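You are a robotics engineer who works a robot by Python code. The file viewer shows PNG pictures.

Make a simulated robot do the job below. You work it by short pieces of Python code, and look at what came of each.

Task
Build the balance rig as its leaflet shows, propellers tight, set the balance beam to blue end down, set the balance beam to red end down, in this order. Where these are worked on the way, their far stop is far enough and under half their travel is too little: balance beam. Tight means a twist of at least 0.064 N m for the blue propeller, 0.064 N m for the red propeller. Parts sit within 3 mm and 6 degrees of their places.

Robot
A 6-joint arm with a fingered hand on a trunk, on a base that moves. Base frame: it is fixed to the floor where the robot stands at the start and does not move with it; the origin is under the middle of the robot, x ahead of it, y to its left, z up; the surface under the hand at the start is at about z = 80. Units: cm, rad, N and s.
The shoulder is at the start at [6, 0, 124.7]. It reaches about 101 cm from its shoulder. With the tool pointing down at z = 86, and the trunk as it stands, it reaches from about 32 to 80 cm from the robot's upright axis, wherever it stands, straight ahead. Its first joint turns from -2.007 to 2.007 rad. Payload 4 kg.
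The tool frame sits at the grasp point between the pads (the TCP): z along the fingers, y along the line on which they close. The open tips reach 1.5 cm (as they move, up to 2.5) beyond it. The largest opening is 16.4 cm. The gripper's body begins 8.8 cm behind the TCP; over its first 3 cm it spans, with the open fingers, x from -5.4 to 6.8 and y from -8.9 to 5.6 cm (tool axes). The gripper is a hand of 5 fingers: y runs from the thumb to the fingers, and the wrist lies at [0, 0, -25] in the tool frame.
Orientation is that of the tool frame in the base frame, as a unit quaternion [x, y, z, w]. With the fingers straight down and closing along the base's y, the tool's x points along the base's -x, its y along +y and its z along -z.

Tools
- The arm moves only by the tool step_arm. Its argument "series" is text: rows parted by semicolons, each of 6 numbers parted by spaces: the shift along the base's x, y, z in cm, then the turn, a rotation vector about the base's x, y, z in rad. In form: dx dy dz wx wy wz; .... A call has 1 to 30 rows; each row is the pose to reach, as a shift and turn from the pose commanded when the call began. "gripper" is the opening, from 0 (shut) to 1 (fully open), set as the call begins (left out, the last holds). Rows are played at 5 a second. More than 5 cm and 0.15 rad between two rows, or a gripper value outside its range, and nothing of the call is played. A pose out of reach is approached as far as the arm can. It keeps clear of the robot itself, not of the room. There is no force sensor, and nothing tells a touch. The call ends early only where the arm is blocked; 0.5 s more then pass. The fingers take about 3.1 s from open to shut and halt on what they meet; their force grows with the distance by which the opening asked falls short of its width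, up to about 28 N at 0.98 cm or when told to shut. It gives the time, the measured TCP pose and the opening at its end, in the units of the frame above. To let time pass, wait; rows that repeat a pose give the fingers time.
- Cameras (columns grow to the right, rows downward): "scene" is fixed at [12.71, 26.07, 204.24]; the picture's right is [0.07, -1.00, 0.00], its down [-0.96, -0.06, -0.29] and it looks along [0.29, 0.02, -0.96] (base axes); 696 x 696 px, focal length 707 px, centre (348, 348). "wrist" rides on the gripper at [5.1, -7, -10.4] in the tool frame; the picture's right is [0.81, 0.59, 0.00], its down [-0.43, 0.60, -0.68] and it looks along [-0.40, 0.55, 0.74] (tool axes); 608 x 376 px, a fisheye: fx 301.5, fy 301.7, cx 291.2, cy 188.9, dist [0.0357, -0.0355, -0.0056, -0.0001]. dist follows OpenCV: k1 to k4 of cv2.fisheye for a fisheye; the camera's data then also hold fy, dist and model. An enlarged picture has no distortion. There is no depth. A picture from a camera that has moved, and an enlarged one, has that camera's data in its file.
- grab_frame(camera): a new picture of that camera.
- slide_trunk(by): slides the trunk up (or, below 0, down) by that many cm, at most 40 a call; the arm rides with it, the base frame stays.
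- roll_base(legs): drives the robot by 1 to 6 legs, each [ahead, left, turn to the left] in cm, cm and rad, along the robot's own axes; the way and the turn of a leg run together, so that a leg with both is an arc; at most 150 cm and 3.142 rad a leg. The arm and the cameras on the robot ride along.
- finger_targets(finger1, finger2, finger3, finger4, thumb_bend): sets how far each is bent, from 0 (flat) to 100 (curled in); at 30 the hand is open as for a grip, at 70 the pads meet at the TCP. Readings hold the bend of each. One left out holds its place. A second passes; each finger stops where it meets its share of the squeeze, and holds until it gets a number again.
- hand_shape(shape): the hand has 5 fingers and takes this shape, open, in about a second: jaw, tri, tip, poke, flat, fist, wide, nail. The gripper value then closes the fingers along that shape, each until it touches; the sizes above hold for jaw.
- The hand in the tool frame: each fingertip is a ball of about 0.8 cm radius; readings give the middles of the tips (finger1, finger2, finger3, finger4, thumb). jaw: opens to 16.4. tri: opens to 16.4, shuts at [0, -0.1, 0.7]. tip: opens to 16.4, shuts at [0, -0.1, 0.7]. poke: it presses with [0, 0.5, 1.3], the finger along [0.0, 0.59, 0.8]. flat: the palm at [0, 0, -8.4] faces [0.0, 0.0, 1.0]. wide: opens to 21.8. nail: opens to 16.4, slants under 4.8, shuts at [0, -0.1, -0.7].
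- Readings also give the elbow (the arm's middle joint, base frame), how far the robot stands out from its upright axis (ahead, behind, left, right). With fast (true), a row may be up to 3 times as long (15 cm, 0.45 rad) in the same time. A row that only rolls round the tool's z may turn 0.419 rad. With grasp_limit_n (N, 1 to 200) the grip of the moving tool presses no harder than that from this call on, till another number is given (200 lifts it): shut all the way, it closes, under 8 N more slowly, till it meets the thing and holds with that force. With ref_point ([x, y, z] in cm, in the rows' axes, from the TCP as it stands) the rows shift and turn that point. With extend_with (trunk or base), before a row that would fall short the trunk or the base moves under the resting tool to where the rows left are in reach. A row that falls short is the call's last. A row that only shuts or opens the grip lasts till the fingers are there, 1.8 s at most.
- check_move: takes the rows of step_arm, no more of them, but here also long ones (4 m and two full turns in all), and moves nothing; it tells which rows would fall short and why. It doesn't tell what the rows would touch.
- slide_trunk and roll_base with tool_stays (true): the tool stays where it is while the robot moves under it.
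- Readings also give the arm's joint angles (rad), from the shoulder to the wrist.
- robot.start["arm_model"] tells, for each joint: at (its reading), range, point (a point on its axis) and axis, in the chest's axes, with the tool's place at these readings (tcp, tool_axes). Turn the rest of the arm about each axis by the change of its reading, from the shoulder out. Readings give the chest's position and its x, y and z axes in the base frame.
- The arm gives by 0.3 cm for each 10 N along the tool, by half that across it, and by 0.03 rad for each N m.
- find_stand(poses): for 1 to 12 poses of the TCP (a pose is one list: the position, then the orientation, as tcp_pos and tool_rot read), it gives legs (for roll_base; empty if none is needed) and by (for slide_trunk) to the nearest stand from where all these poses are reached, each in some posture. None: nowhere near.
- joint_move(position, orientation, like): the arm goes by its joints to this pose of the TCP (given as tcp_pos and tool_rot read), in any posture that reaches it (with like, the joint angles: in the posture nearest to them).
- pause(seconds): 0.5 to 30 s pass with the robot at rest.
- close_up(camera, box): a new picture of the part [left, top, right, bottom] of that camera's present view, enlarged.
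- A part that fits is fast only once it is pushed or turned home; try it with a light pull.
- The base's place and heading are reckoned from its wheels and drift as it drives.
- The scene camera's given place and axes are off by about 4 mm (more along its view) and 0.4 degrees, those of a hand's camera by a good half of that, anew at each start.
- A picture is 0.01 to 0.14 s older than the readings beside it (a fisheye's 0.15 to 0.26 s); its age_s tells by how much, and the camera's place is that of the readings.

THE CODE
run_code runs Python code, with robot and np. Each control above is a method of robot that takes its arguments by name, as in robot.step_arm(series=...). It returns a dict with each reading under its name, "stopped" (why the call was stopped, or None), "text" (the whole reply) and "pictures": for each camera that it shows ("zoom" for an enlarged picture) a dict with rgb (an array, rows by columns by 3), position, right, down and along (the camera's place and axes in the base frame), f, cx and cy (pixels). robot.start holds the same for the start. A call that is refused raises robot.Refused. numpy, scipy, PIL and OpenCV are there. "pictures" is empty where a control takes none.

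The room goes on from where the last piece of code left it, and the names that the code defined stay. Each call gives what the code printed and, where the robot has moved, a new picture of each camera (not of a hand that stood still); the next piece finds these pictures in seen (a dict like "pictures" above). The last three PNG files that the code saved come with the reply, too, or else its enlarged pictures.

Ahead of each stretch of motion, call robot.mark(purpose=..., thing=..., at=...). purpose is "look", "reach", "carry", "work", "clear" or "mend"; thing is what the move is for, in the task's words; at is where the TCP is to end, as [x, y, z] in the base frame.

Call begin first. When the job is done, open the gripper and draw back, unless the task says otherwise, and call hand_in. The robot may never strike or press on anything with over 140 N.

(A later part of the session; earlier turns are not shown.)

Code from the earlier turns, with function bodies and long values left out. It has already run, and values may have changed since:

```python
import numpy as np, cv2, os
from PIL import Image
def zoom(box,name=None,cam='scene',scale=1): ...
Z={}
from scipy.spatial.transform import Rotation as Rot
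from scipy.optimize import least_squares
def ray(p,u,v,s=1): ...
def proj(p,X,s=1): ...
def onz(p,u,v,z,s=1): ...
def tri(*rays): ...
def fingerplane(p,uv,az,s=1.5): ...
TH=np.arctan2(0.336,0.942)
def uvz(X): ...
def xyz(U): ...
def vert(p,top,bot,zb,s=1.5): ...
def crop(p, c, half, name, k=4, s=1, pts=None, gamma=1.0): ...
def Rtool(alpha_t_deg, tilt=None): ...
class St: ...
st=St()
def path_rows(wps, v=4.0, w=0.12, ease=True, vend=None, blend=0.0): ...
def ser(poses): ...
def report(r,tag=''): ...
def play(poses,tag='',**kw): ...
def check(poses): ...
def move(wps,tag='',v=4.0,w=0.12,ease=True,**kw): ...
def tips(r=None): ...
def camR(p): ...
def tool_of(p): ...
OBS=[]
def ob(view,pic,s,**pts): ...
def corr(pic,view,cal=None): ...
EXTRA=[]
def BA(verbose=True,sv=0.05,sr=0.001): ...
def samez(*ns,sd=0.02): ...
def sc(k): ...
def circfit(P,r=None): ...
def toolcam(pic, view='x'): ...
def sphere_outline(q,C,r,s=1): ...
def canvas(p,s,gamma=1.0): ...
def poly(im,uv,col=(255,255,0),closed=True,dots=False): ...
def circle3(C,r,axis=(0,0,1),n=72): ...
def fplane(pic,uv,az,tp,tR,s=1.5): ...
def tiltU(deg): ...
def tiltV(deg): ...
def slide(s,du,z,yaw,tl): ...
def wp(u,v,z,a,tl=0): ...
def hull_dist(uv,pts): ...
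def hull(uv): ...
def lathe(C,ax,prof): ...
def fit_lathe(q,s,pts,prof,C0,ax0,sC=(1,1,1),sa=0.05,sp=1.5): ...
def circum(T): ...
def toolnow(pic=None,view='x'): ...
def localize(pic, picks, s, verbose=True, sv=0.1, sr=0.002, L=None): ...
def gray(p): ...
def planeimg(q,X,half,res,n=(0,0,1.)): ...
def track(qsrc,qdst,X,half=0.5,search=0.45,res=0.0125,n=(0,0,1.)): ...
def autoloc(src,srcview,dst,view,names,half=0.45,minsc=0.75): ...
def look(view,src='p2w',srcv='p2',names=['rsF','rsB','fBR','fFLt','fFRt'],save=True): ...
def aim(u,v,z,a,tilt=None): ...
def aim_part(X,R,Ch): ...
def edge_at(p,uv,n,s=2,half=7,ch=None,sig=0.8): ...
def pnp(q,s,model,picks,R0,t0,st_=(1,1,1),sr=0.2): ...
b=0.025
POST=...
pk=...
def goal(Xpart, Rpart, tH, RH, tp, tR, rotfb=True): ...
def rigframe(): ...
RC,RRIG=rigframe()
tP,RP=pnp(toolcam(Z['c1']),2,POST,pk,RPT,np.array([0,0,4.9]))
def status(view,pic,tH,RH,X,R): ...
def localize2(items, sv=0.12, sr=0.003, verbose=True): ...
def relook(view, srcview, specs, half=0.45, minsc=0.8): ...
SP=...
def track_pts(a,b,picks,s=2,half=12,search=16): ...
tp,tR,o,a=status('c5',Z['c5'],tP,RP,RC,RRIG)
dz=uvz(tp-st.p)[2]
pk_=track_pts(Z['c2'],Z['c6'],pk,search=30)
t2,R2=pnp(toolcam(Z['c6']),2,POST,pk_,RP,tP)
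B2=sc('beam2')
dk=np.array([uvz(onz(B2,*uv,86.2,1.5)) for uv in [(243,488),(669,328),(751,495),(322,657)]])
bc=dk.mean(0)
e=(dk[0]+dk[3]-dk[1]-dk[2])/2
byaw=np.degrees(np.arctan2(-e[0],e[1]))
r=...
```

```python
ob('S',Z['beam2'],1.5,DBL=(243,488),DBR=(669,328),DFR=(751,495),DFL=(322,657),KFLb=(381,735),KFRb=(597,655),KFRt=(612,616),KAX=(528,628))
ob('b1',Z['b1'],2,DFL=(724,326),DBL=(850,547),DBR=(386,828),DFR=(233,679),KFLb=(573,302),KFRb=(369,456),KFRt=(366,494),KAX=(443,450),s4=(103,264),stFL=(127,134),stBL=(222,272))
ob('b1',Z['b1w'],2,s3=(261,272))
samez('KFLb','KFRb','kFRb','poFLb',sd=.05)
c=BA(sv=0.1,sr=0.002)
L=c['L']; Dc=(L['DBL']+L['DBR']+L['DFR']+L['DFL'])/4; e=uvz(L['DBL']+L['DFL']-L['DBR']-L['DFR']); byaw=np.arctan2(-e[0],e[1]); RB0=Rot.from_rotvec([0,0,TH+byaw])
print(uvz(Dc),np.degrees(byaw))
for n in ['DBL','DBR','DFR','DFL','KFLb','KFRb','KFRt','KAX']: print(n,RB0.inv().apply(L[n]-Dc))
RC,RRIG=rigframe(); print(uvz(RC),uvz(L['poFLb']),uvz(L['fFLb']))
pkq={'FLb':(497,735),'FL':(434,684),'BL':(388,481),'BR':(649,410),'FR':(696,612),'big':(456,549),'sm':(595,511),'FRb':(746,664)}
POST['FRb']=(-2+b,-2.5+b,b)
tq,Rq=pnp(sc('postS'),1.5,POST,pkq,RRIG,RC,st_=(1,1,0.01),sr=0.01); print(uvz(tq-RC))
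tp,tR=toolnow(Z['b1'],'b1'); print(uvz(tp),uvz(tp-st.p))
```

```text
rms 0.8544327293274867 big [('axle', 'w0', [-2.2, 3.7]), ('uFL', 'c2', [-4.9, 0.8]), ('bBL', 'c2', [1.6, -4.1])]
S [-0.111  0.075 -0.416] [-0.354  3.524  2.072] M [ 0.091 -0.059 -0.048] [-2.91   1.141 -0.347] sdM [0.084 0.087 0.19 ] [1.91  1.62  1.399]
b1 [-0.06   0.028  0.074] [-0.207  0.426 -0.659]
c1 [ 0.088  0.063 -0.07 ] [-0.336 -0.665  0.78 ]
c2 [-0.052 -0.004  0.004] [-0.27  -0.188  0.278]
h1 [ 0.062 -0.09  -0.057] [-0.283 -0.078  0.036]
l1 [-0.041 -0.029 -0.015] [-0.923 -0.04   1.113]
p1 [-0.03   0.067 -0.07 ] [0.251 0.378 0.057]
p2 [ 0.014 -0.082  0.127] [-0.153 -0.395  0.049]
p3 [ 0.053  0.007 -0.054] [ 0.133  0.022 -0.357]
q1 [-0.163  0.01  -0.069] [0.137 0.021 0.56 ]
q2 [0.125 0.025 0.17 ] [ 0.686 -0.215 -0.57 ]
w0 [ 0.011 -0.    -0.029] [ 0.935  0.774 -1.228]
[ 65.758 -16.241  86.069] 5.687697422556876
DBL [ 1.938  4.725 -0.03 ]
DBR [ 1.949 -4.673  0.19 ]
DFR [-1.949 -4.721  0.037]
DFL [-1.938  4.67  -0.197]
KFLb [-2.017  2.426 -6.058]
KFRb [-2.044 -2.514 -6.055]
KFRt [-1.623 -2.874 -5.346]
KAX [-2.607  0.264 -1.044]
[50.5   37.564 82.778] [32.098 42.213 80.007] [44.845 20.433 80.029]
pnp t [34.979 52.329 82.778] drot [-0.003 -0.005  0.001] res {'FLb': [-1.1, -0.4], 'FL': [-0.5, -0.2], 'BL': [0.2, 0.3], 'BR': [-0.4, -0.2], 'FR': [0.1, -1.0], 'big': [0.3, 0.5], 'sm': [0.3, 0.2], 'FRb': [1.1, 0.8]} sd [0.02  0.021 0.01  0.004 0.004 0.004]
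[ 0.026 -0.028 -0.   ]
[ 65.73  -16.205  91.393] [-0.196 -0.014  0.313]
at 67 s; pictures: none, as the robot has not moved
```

```python
OBS[:]=[o for o in OBS if o[0] not in('KFRt','KAX')]
samez('DBL','DBR','DFR','DFL','dFR',sd=.04)
c=BA(sv=0.1,sr=0.002,verbose=False)
L=c['L']; Dc=(L['DBL']+L['DBR']+L['DFR']+L['DFL'])/4; e=uvz(L['DBL']+L['DFL']-L['DBR']-L['DFR']); byaw=np.arctan2(-e[0],e[1]); RB0=Rot.from_rotvec([0,0,TH+byaw])
print(uvz(Dc),np.degrees(byaw))
for n in ['DBL','DBR','DFR','DFL','KFLb','KFRb']: print(n,RB0.inv().apply(L[n]-Dc))
tp,tR=toolnow(Z['b1'],'b1')
tg=Dc+RB0.apply([0.1,0,0.15]); Rg=Rtool(np.degrees(byaw)-0.1)
g=st.p+(tg-tp)
r=move([(g+[0,0,3],Rg),(g,Rg)],'down beam',v=1.6)
Z['b2']=zoom([150,30,450,330],'a.png',cam='wrist',scale=2); print(uvz(toolnow(Z['b2'])[0]),uvz(tg))
```

```text
[ 65.748 -16.247  86.096] 6.238985049462326
DBL [ 1.959  4.728 -0.   ]
DBR [ 1.984 -4.759  0.005]
DFR [-1.984 -4.695  0.   ]
DFL [-1.959  4.726 -0.005]
KFLb [-1.991  2.46  -6.081]
KFRb [-2.062 -2.481 -6.081]
down beam t 68.1 stopped None uvz [ 65.743 -16.336  86.29 ] err(uvz) [-0.306 -0.101  0.355] rot err [0.    0.    0.002] open 10.43
[ 65.596 -16.281  86.43 ] [ 65.848 -16.236  86.246]
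at 68 s; pictures: scene, wrist, a.png
```

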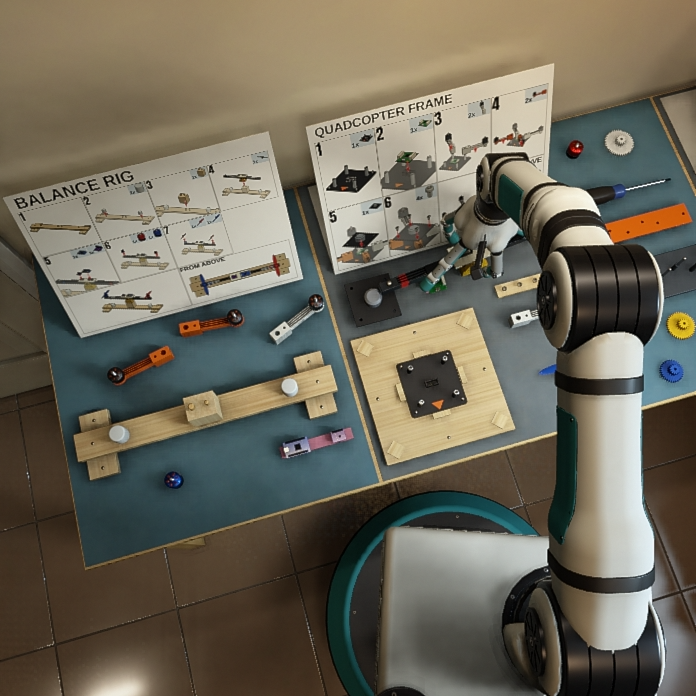

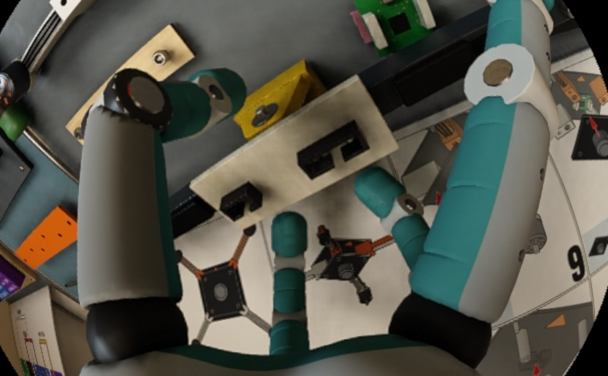

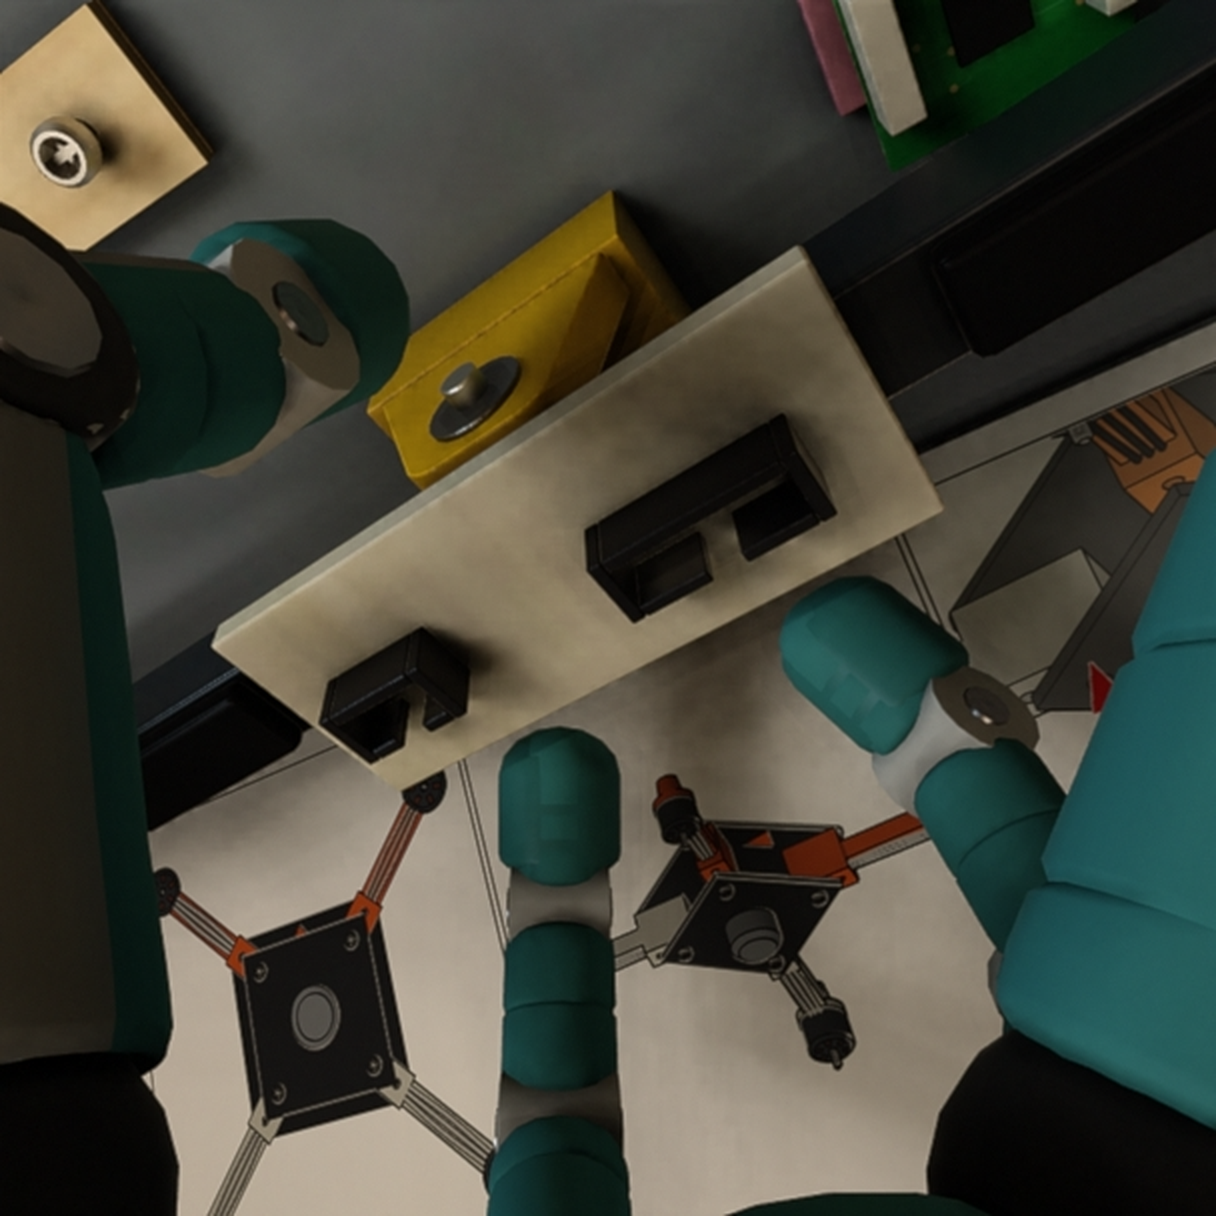

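```python
ob('b2',Z['b2'],2,DFL=(806,262),DBL=(942,509),DBR=(403,791),DFR=(214,646),KFLb=(611,191),s4=(63,153),stBL=(208,164),KFLt=(619,233),KFRt=(370,409),KAX=(458,380))
ob('S',Z['beam2'],1.5,KFLt=(389,700),KFRt=(612,616),KAX=(528,628))
EXTRA.append(lambda L:[(L['KFLt']-L['KFLb'])[0]/0.03,(L['KFLt']-L['KFLb'])[1]/0.03,(L['KFRt']-L['KFRb'])[0]/0.03,(L['KFRt']-L['KFRb'])[1]/0.03])
c=BA(sv=0.1,sr=0.002)
L=c['L']; Dc=(L['DBL']+L['DBR']+L['DFR']+L['DFL'])/4; e=uvz(L['DBL']+L['DFL']-L['DBR']-L['DFR']); byaw=np.arctan2(-e[0],e[1]); RB0=Rot.from_rotvec([0,0,TH+byaw])
print(uvz(Dc),np.degrees(byaw))
for n in ['DBL','DBR','DFR','DFL','KFLb','KFRb','KFLt','KFRt','KAX']: print(n,RB0.inv().apply(L[n]-Dc))
tp,tR=toolnow(Z['b2'],'b2'); print('tool in deck frame',RB0.inv().apply(tp-Dc))
```

```text
rms 0.9101107677209483 big [('axle', 'w0', [-2.4, 3.7]), ('uFL', 'c2', [-4.8, 0.8]), ('bBL', 'c2', [1.7, -4.1])]
S [-0.062 -0.006 -0.438] [0.606 4.067 1.35 ] M [ 0.109 -0.037 -0.048] [-2.938  1.769  0.451] sdM [0.083 0.085 0.19 ] [1.89  1.597 1.344]
b1 [-0.129  0.022  0.082] [ 0.073  0.79  -0.393]
b2 [0.187 0.057 0.035] [-0.027 -0.548 -0.144]
c1 [ 0.078  0.056 -0.075] [-0.502 -0.699  0.764]
c2 [-0.059 -0.012  0.002] [-0.458 -0.165  0.254]
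h1 [-0.002 -0.11  -0.074] [-0.329  0.18  -0.053]
l1 [-0.013 -0.028 -0.01 ] [-0.912 -0.109  1.055]
p1 [-0.039  0.057 -0.072] [0.233 0.405 0.041]
p2 [ 0.004 -0.092  0.124] [-0.163 -0.371  0.036]
p3 [ 0.044 -0.003 -0.057] [ 0.127  0.038 -0.381]
q1 [-0.171  0.012 -0.073] [0.152 0.054 0.559]
q2 [0.115 0.032 0.165] [ 0.684 -0.216 -0.566]
w0 [-0.011  0.01  -0.034] [ 1.073  1.043 -1.336]
[ 65.694 -16.215  86.132] 6.2586422778129736
DBL [ 1.958  4.702 -0.009]
DBR [ 1.992 -4.738  0.01 ]
DFR [-1.992 -4.687  0.008]
DFL [-1.958  4.723 -0.009]
KFLb [-1.976  2.482 -6.132]
KFRb [-2.038 -2.477 -6.137]
KFLt [-1.959  2.506 -4.356]
KFRt [-2.022 -2.471 -4.32 ]
KAX [-1.964 -0.42  -3.139]
tool in deck frame [ 0.088 -0.086  0.333]
at 68 s; pictures: none, as the robot has not moved
```

```python
r=play([(st.p+[0,0,-0.2],st.R)],'sink')
r=robot.finger_targets(finger2=80,finger3=80,thumb_bend=80); report(r,'close'); tips()
Z['b3']=zoom([150,30,450,330],'a.png',cam='wrist',scale=2); print(uvz(toolnow(Z['b3'])[0]))
```

```text
sink t 68.8 stopped None uvz [ 65.91  -16.226  86.17 ] err(uvz) [-0.139  0.009  0.435] rot err [0.    0.    0.002] open 10.43
close t 70.0 stopped None uvz [ 65.864 -16.294  86.23 ] err(uvz) [-0.185 -0.06   0.495] rot err [-0.001  0.002 -0.001] open 10.62
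tips [[11.74, -3.83, -1.48], [1.66, 2.66, 0.78], [-1.57, 2.6, 0.84], [-11.18, -3.62, -1.06], [-0.03, -2.09, 1.1]] r [12.349  3.135  3.037 11.751  2.09 ] bend [0.0, 59.0, 59.0, 0.0, 67.0] q [-0.108, 1.033, 0.0, 1.395, -0.002, 0.714, -0.34]
[ 65.831 -16.322  86.308]
at 70 s; pictures: scene, wrist, a.png
```

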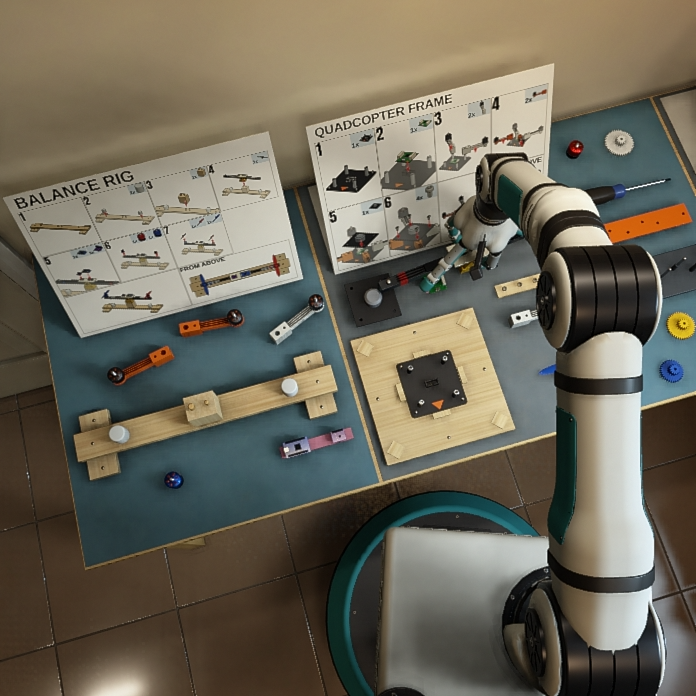

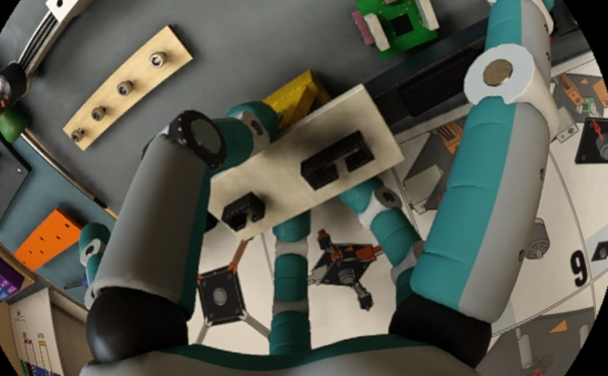

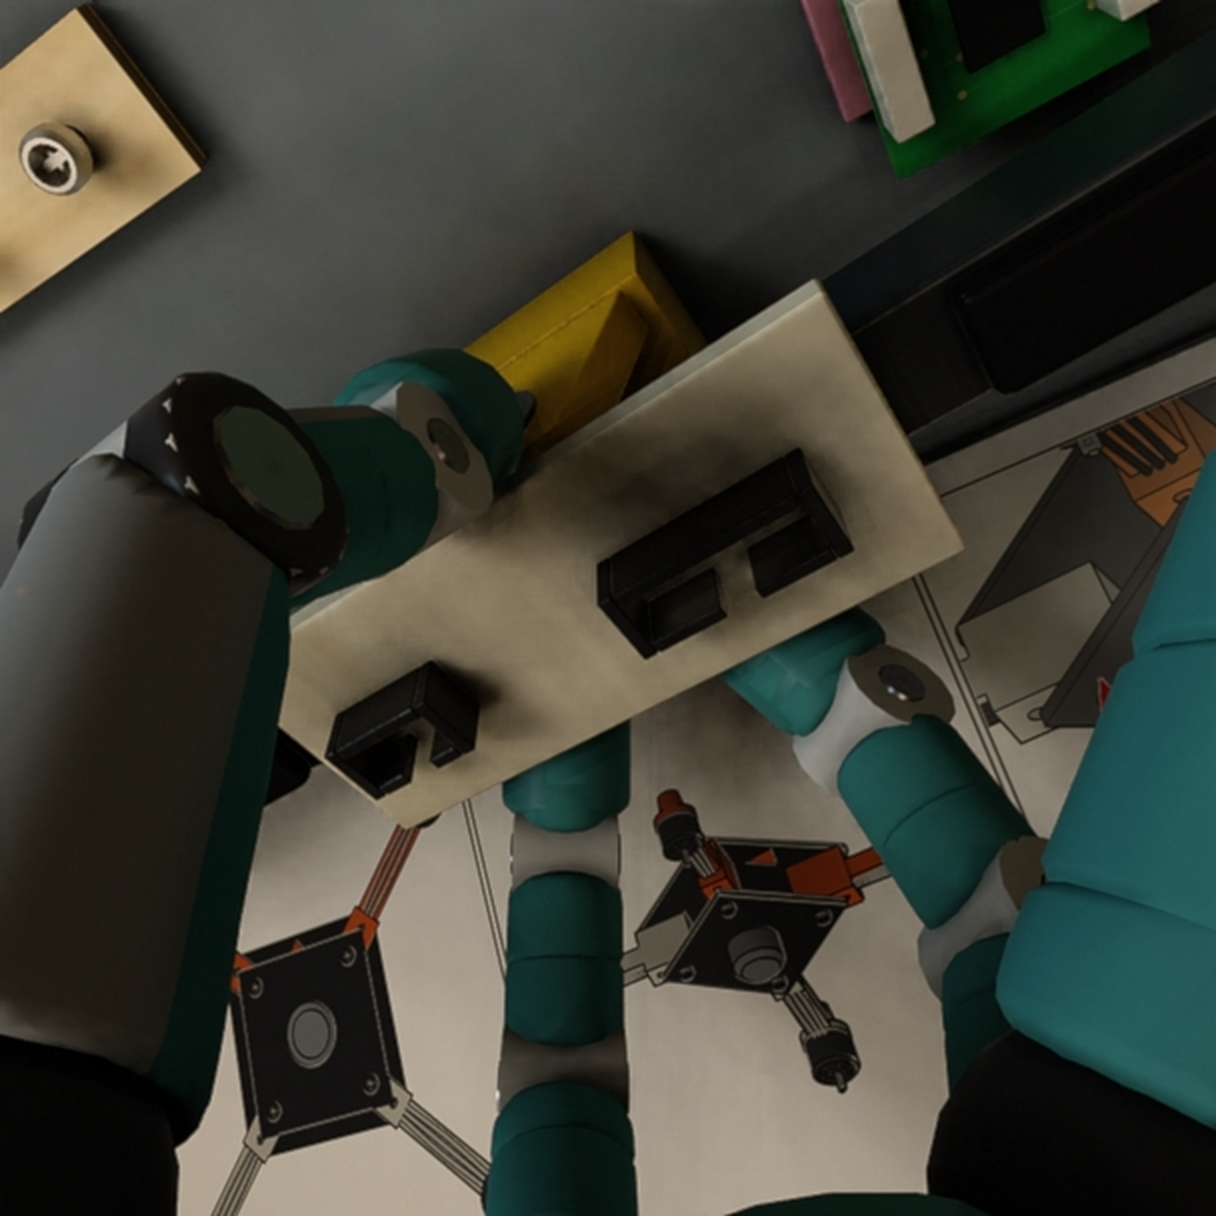

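```python
RC,RRIG=rigframe(); rc=uvz(RC); PT=RC+[0,0,5.5]
OFF=np.array([0.0,0.0,0.15]); u0=uvz(st.p)
robot.mark(purpose='carry',thing='balance beam onto the post',at=np.round(PT+[0,0,6.2],1).tolist())
ps=path_rows([(st.p+[0,0,3.5],st.R),aim(62,-15,94,8),aim(55,-8,97.5,35),aim(52,6,98.5,85),aim(51,22,99,135),aim(rc[0]+0.3,rc[1]-1,99,176),aim(rc[0]+0.3,rc[1],97.6,180.1)],v=3.2,w=0.145)
print(len(ps),check(ps))
r=play(ps,'carry beam'); tips()
Z['d1']=zoom([150,0,450,300],'a.png',cam='wrist',scale=2); print(uvz(toolnow(Z['d1'])[0]))
Z['d1s']=zoom([60,290,360,520],'b.png',scale=1.5)
```

```text
26 every row is in reach
fingertips at the last pose, as now bent (base frame): [[42.7, 42.7, 99.1], [33.3, 50.0, 96.8], [32.3, 53.1, 96.8], [34.8, 64.2, 98.7], [37.1, 53.2, 96.5]]
carry beam t 75.8 stopped None uvz [50.949 37.588 97.64 ] err(uvz) [0.141 0.005 0.19 ] rot err [ 0.006 -0.001 -0.001] open 10.63
tips [[11.74, -3.83, -1.48], [1.66, 2.66, 0.78], [-1.57, 2.6, 0.84], [-11.18, -3.62, -1.06], [-0.03, -2.09, 1.1]] r [12.349  3.135  3.037 11.751  2.09 ] bend [0.0, 58.0, 59.0, 0.0, 70.0] q [-1.058, 0.766, 0.0, 1.548, 0.007, 0.822, -2.433]
[50.835 37.544 97.686]
at 76 s; pictures: scene, wrist, a.png, b.png
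```

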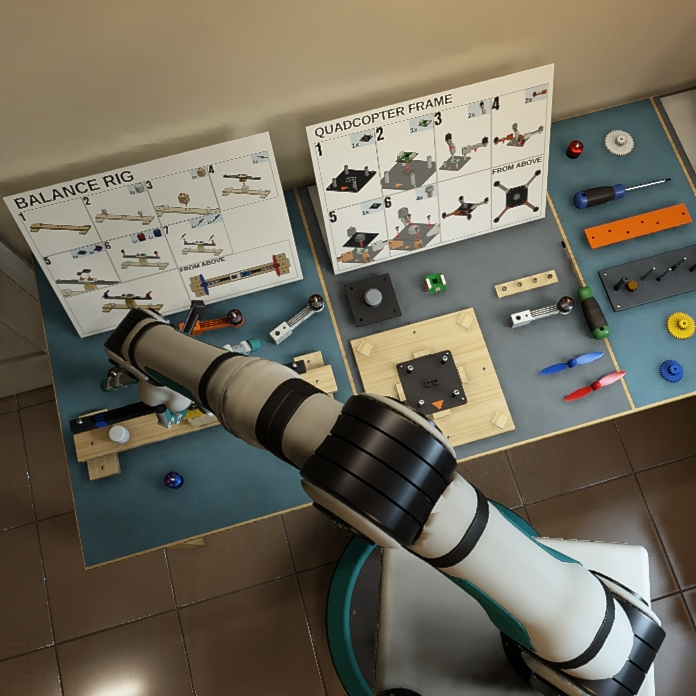

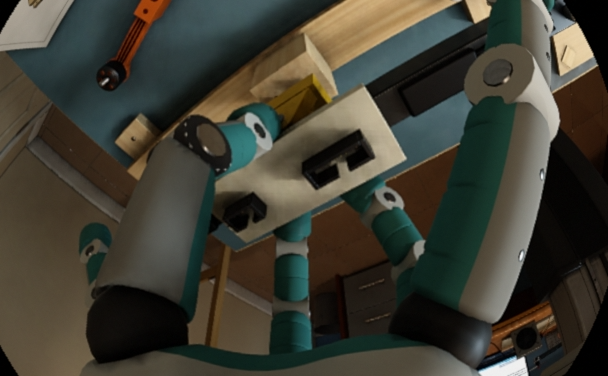

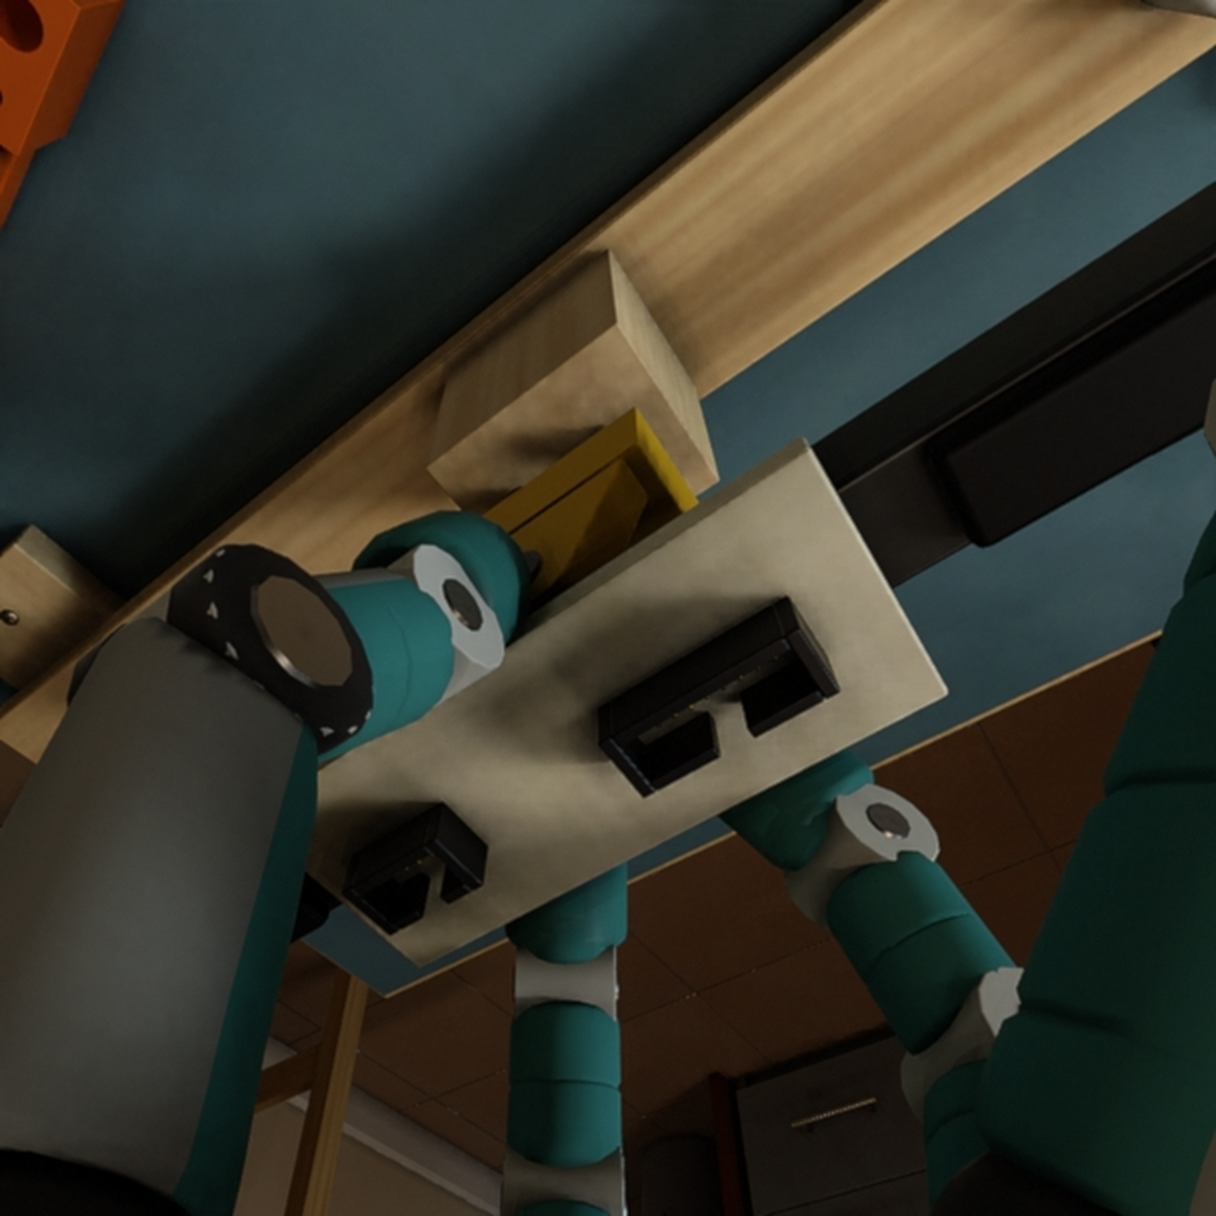

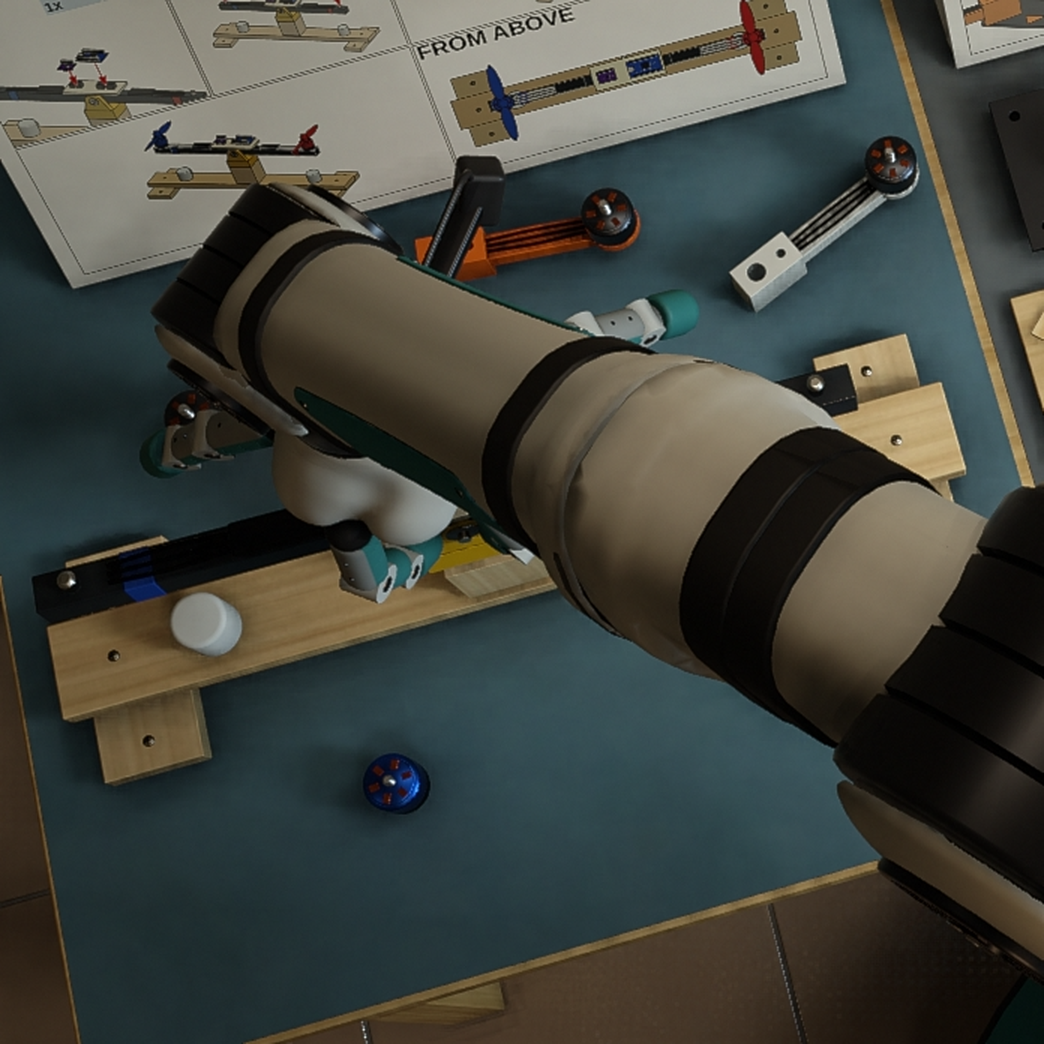

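```python
Z['d1sC']=zoom([140,350,256,466]); qa=crop(Z['d1sC'],(340,400),130,'a.png',k=4,gamma=0.6)
Z['d1sL']=zoom([55,365,171,481]); Z['d1sR']=zoom([245,310,361,426])
qL_=crop(Z['d1sL'],(150,330),100,None,k=3,gamma=0.6); qR_=crop(Z['d1sR'],(300,330),100,None,k=3,gamma=0.6)
Image.fromarray(np.hstack([qL_['rgb'],qR_['rgb']])).save('b.png')
Z['d1z']=zoom([235,15,355,135],cam='wrist'); Image.fromarray(canvas(Z['d1z'],2,0.7)).save('c.png')
```

```text
at 76 s; pictures: a.png, b.png, c.png
```

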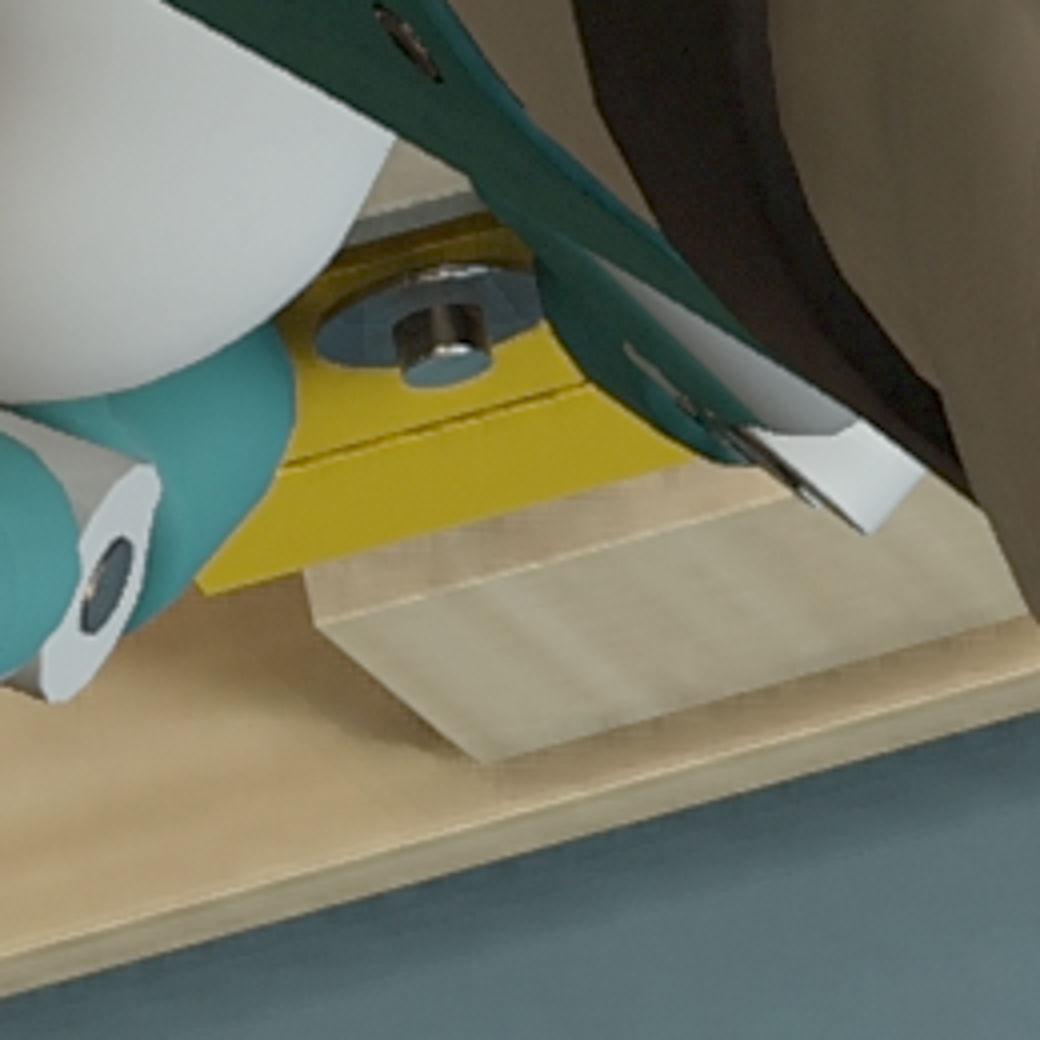

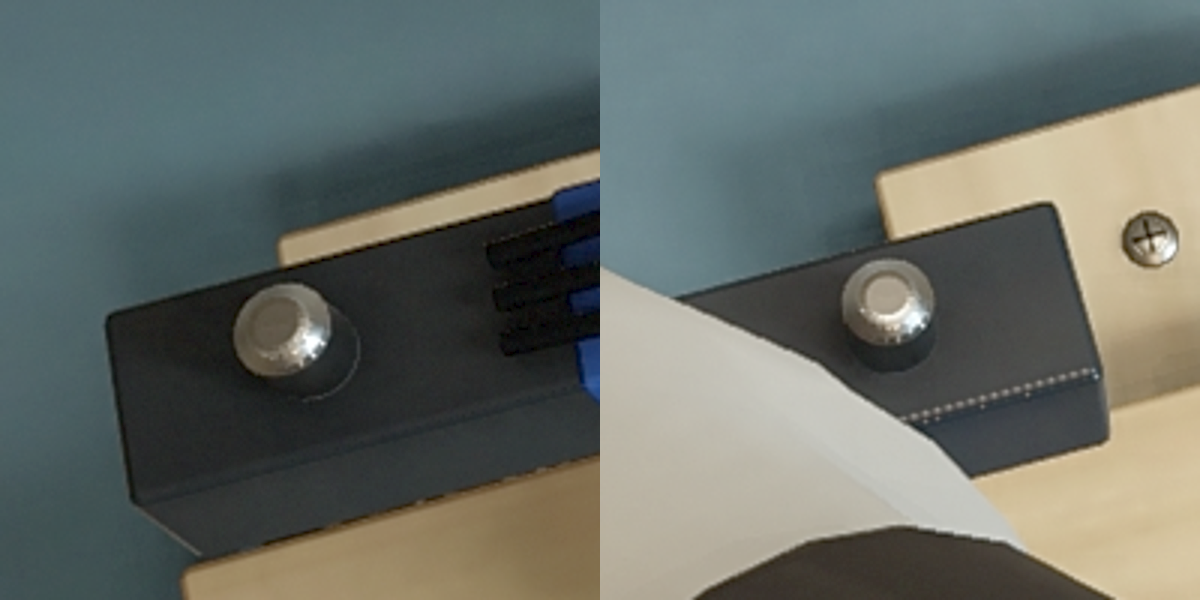

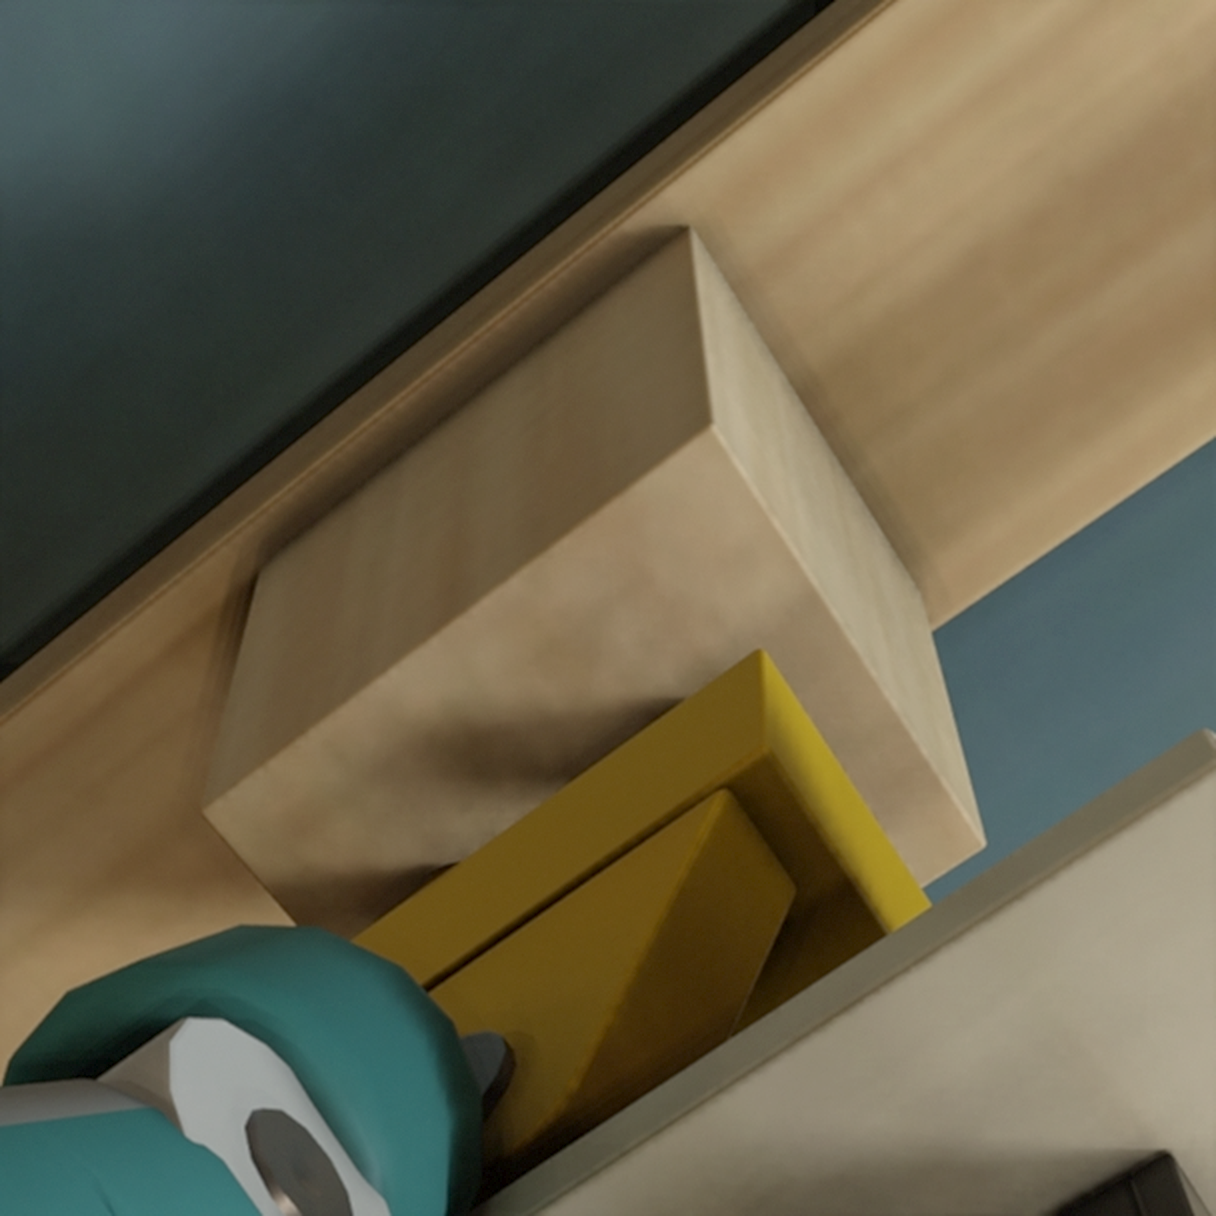

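```python
ob('S',Z['postS'],1.5,QBL=(388,481),QBR=(649,410),QFR=(696,612),QFRb=(746,664),QBRb=(700,469))
ob('d1',Z['d1z'],2,QBR=(713,426),QBL=(203,809),QFR=(986,845),QBRb=(690,226))
qL=crop(Z['s_rigL'],(250,390),200,None,k=3); ob('S',qL,1,lsB=(456,63)); ob('d1',Z['d1'],2,lsB=(7,618))
ob('S',Z['postS'],1.5,oh2=(210,68)); 
samez('QBL','QBR','QFR',sd=.02); samez('lsB','lsF',sd=.03)
EXTRA.append(lambda L:[(L['QBR'][2]-L['lsM'][2]-(5.48-0.16))/0.04,(L['QBR'][2]-L['QBRb'][2]-5.45)/0.05])
c=BA(sv=0.1,sr=0.002); L=c['L']; RC,RRIG=rigframe()
for n in ['QBL','QBR','QFR','QBRb','lsB']: print(n,RRIG.inv().apply(L[n]-RC))
def beam_model(h):
    hd,hk,hp,ha,wk=h
    return {'KBRb':(wk,-2.475,0.02),'KBRt':(wk,-2.475,hk),'KFLb':(-wk,2.475,0.02),'DBR':(1.975,-4.715,hd),'DFR':(-1.975,-4.715,hd),'DFL':(-1.975,4.715,hd),'DBL':(1.975,4.715,hd),'ax':(-2.3,0,ha),'bp':(0,17,hp),'rp':(0,-17,hp)}
H0=np.array([6.1,1.8,5.7,4.15,1.98])
def fit_beam(items,X0,R0,H0,sH=(.1,.15,.3,.1,.03),shinge=0.02):
    def un(x):
        M={k:np.array(v,float) for k,v in beam_model(H0+x[7:]).items()}; piv=np.array([0,0,(H0+x[7:])[3]]); Rh=Rot.from_rotvec([x[6],0,0])
        R=Rot.from_rotvec(x[3:6])*R0
        return {k:X0+x[:3]+R.apply(v if k[0]=='K' or k=='ax' else piv+Rh.apply(v-piv)) for k,v in M.items()},R
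    def f(x):
        W,R=un(x); return np.r_[np.concatenate([(proj(q,W[k],s)-np.array(uv))/sg for q,s,sg,pk in items for k,uv in pk.items()]),x[6]/shinge,x[7:]/np.array(sH)]
    r=least_squares(f,np.zeros(12),x_scale=[1,1,1,.05,.05,.05,.05,1,1,1,1,1]); W,R=un(r.x); sd=np.sqrt(np.diag(np.linalg.inv(r.jac.T@r.jac)))
    print('hinge',r.x[6].round(4),'H',H0+r.x[7:],'sd',sd[:7],'res',r.fun.round(1)); return X0+r.x[:3],R,r.x[6],H0+r.x[7:]
items=[(corr(Z['d1z'],'d1'),2,2,{'KBRb':(760,649),'KBRt':(770,752)}),(corr(Z['d1'],'d1'),2,1.5,{'DBR':(807,447),'DFR':(948,692),'DFL':(418,966)}),(corr(qa,'S'),1,2.5,{'KFLb':(207,594),'ax':(449,368)}),(corr(qL_,'S'),1,2,{'bp':(275,322)}),(corr(qR_,'S'),1,2,{'rp':(285,297)})]
PT=RC+[0,0,5.5]
Xb,Rb,hinge,HB=fit_beam(items,PT+[0,0,3.2],RRIG,H0)
print('off',RRIG.inv().apply(Xb-PT),'rot',(RRIG.inv()*Rb).as_rotvec())
tp,tR=toolnow(Z['d1'],'d1'); tB=tR.inv().apply(Xb-tp); RB=tR.inv()*Rb; print(tB,uvz(tp-st.p))
```

```text
rms 0.9044501351963857 big [('axle', 'w0', [-2.3, 3.8]), ('uFL', 'c2', [-4.9, 0.8]), ('bBL', 'c2', [1.6, -4.1])]
S [ 0.016 -0.009 -0.42 ] [0.204 4.821 1.408] M [ 0.078 -0.066 -0.045] [-2.287  1.804  0.346] sdM [0.053 0.058 0.19 ] [1.802 1.471 1.32 ]
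b1 [-0.121  0.02   0.082] [ 0.059  0.763 -0.37 ]
b2 [0.192 0.053 0.035] [-0.039 -0.553 -0.122]
c1 [ 0.091  0.049 -0.076] [-0.586 -0.781  0.714]
c2 [-0.046 -0.02  -0.004] [-0.49  -0.243  0.222]
d1 [0.015 0.035 0.028] [ 0.361 -0.405  0.241]
h1 [ 0.007 -0.111 -0.077] [-0.327  0.143 -0.052]
l1 [-0.047 -0.033 -0.016] [-0.838 -0.013  0.962]
p1 [-0.046  0.056 -0.076] [0.242 0.419 0.021]
p2 [-0.004 -0.093  0.12 ] [-0.158 -0.361  0.014]
p3 [ 0.036 -0.004 -0.062] [ 0.133  0.04  -0.402]
q1 [-0.16   0.008 -0.072] [0.13  0.04  0.531]
q2 [0.121 0.027 0.164] [ 0.672 -0.224 -0.559]
w0 [-0.038  0.013 -0.034] [ 1.23   1.395 -1.303]
QBL [2.    2.46  5.473]
QBR [ 1.991 -2.482  5.478]
QFR [-1.974 -2.488  5.474]
QBRb [ 2.001 -2.495  0.054]
lsB [ 4.334 19.533 -1.335]
hinge 0.0063 H [6.359 2.132 5.808 3.911 1.969] sd [0.014 0.013 0.058 0.004 0.003 0.001 0.005] res [ 2.4 -0.3 -1.6 -0.5 -0.1  0.2 -1.7  2.2 -3.8 -3.1 -1.8  0.1 -0.3 -1.1 -3.5  3.5  8.6 -1.1  0.3  2.6  2.2  0.4 -2.4 -0.4]
off [-0.464  0.073  3.221] rot [ 0.014  0.111 -0.003]
[-0.009  0.83   6.236] [ 0.053 -0.011  0.264]
at 76 s; pictures: none, as the robot has not moved
```

```python
def beam_model(h):
    hd,hk,hp,ha,wk,lp,ua,ld=h
    return {'KBRb':(wk,-2.475,0.02),'KBRt':(wk,-2.475,hk),'KFLb':(-wk,2.475,0.02),'DBR':(1.975,-ld,hd),'DFR':(-1.975,-ld,hd),'DFL':(-1.975,ld,hd),'DBL':(1.975,ld,hd),'ax':(-ua,0,ha),'bp':(0,lp,hp),'rp':(0,-lp,hp)}
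H0=np.array([6.1,1.9,5.6,4.1,1.98,16.8,2.3,4.715])
def fit_beam(items,X0,R0,H0,sH=(.1,.15,.2,.1,.03,.2,.1,.03),shinge=0.02):
    def un(x):
        M={k:np.array(v,float) for k,v in beam_model(H0+x[7:]).items()}; piv=np.array([0,0,(H0+x[7:])[3]]); Rh=Rot.from_rotvec([x[6],0,0])
        R=Rot.from_rotvec(x[3:6])*R0
        return {k:X0+x[:3]+R.apply(v if k[0]=='K' or k=='ax' else piv+Rh.apply(v-piv)) for k,v in M.items()},R
    def f(x):
        W,R=un(x); return np.r_[np.concatenate([(proj(q,W[k],s)-np.array(uv))/sg for q,s,sg,pk in items for k,uv in pk.items()]),x[6]/shinge,x[7:]/np.array(sH)]
    r=least_squares(f,np.zeros(15),x_scale=[1,1,1,.05,.05,.05,.05]+[1]*8); W,R=un(r.x); sd=np.sqrt(np.diag(np.linalg.inv(r.jac.T@r.jac)))
    print('hinge',r.x[6].round(4),'H',H0+r.x[7:],'sd',sd[:7],'res',r.fun.round(1)); return X0+r.x[:3],R,r.x[6],H0+r.x[7:]
Xb,Rb,hinge,HB=fit_beam(items,PT+[0,0,3.2],RRIG,H0)
print('off',RRIG.inv().apply(Xb-PT),'rot',(RRIG.inv()*Rb).as_rotvec())
tp,tR=toolnow(Z['d1'],'d1'); tB=tR.inv().apply(Xb-tp); RB=tR.inv()*Rb; print(tB,uvz(tp-st.p))
# same model on the earlier picture, when it stood on the table
RT=Rot.from_rotvec([0,0,TH+byaw+np.pi]); X0=Dc-[0,0,6.1]
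it2=[(corr(Z['b2'],'b2'),2,1.5,{'KBRb':(611,191),'KBRt':(619,233),'DBR':(806,262),'DFR':(942,509),'DFL':(403,791),'DBL':(214,646)}),(sc('beam2'),1.5,1.5,{'KBRb':(381,735),'KBRt':(389,700),'DBR':(322,657),'DFR':(243,488),'DFL':(669,328),'DBL':(751,495)})]
X2,R2,h2,H2=fit_beam(it2,X0,RT,HB); print(uvz(X2),(RT.inv()*R2).as_rotvec())
```

```text
hinge 0.0258 H [ 6.23   2.041  5.904  4.05   1.991 16.816  2.368  4.695] sd [0.015 0.013 0.063 0.004 0.004 0.001 0.005] res [ 1.7  0.3 -1.8 -0.2  1.1  0.1 -0.4 -0.2  0.6 -0.4 -0.7 -0.2 -0.6  0.   0.4  0.1  0.3 -0.2  1.3  1.3  0.9  1.5 -0.5  0.4  0.1  0.7 -0.7]
off [-0.451  0.049  3.351] rot [0.012 0.101 0.004]
[0.015 0.818 6.106] [ 0.053 -0.011  0.264]
hinge 0.0164 H [ 6.267  1.859  5.904  4.062  1.975 16.816  2.368  4.677] sd [0.042 0.024 0.086 0.006 0.006 0.003 0.009] res [ 0.4  0.4 -1.7  0.8  0.2 -0.2  0.9 -0.1 -1.9 -0.6  0.4  0.1 -1.8  0.   1.8  0.9  0.3 -0.3 -0.2 -0.5 -1.3 -0.1 -0.9 -0.2  0.8  0.4 -1.2 -0.   0.1 -0.5  0.
  0.  -0.6]
[ 65.669 -16.282  79.861] [ 0.003 -0.001 -0.009]
at 76 s; pictures: none, as the robot has not moved
```

```python
g=goal(PT+[0,0,1.8],RRIG,tB,RB,tp,tR); print(uvz(g[0]-st.p),uvz((g[1]*st.R.inv()).as_rotvec()))
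r=move([(g[0]+[0,0,0.5],g[1]),g],'over post',v=0.8,w=0.04); tips()
def beamlook(v):
    Z[v]=zoom([150,0,450,300],cam='wrist'); Z[v+'z']=zoom([235,15,355,135],cam='wrist')
    Z[v+'sC']=zoom([140,350,256,466]); Z[v+'sL']=zoom([55,365,171,481]); Z[v+'sR']=zoom([245,310,361,426])
    Z[v+'qa']=crop(Z[v+'sC'],(340,400),130,None,k=4,gamma=0.6); Z[v+'qL']=crop(Z[v+'sL'],(150,330),100,None,k=3,gamma=0.6); Z[v+'qR']=crop(Z[v+'sR'],(300,330),100,None,k=3,gamma=0.6)
beamlook('d2')
Image.fromarray(Z['d2qa']['rgb']).save('a.png'); Image.fromarray(np.hstack([Z['d2qL']['rgb'],Z['d2qR']['rgb']])).save('b.png'); Image.fromarray(canvas(Z['d2z'],2,0.7)).save('c.png')
dpk={'DBR':(807,447),'DFR':(948,692),'DFL':(418,966)}
print(track_pts(Z['d1'],Z['d2'],dpk))
```

```text
[-0.169  0.026 -1.498] [-0.012 -0.101 -0.004]
over post t 77.3 stopped None uvz [50.453 37.627 96.18 ] err(uvz) [-0.186  0.018  0.228] rot err [0.003 0.004 0.004] open 10.63
tips [[11.74, -3.83, -1.48], [1.66, 2.66, 0.78], [-1.57, 2.6, 0.84], [-11.18, -3.62, -1.06], [-0.03, -2.09, 1.1]] r [12.349  3.135  3.037 11.751  2.09 ] bend [0.0, 58.0, 59.0, 0.0, 70.0] q [-1.094, 0.754, 0.0, 1.623, -0.113, 0.7, -2.306]
{'DBR': (807, 447), 'DFR': (948, 692)}
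at 77 s; pictures: scene, wrist, a.png, b.png, c.png
```

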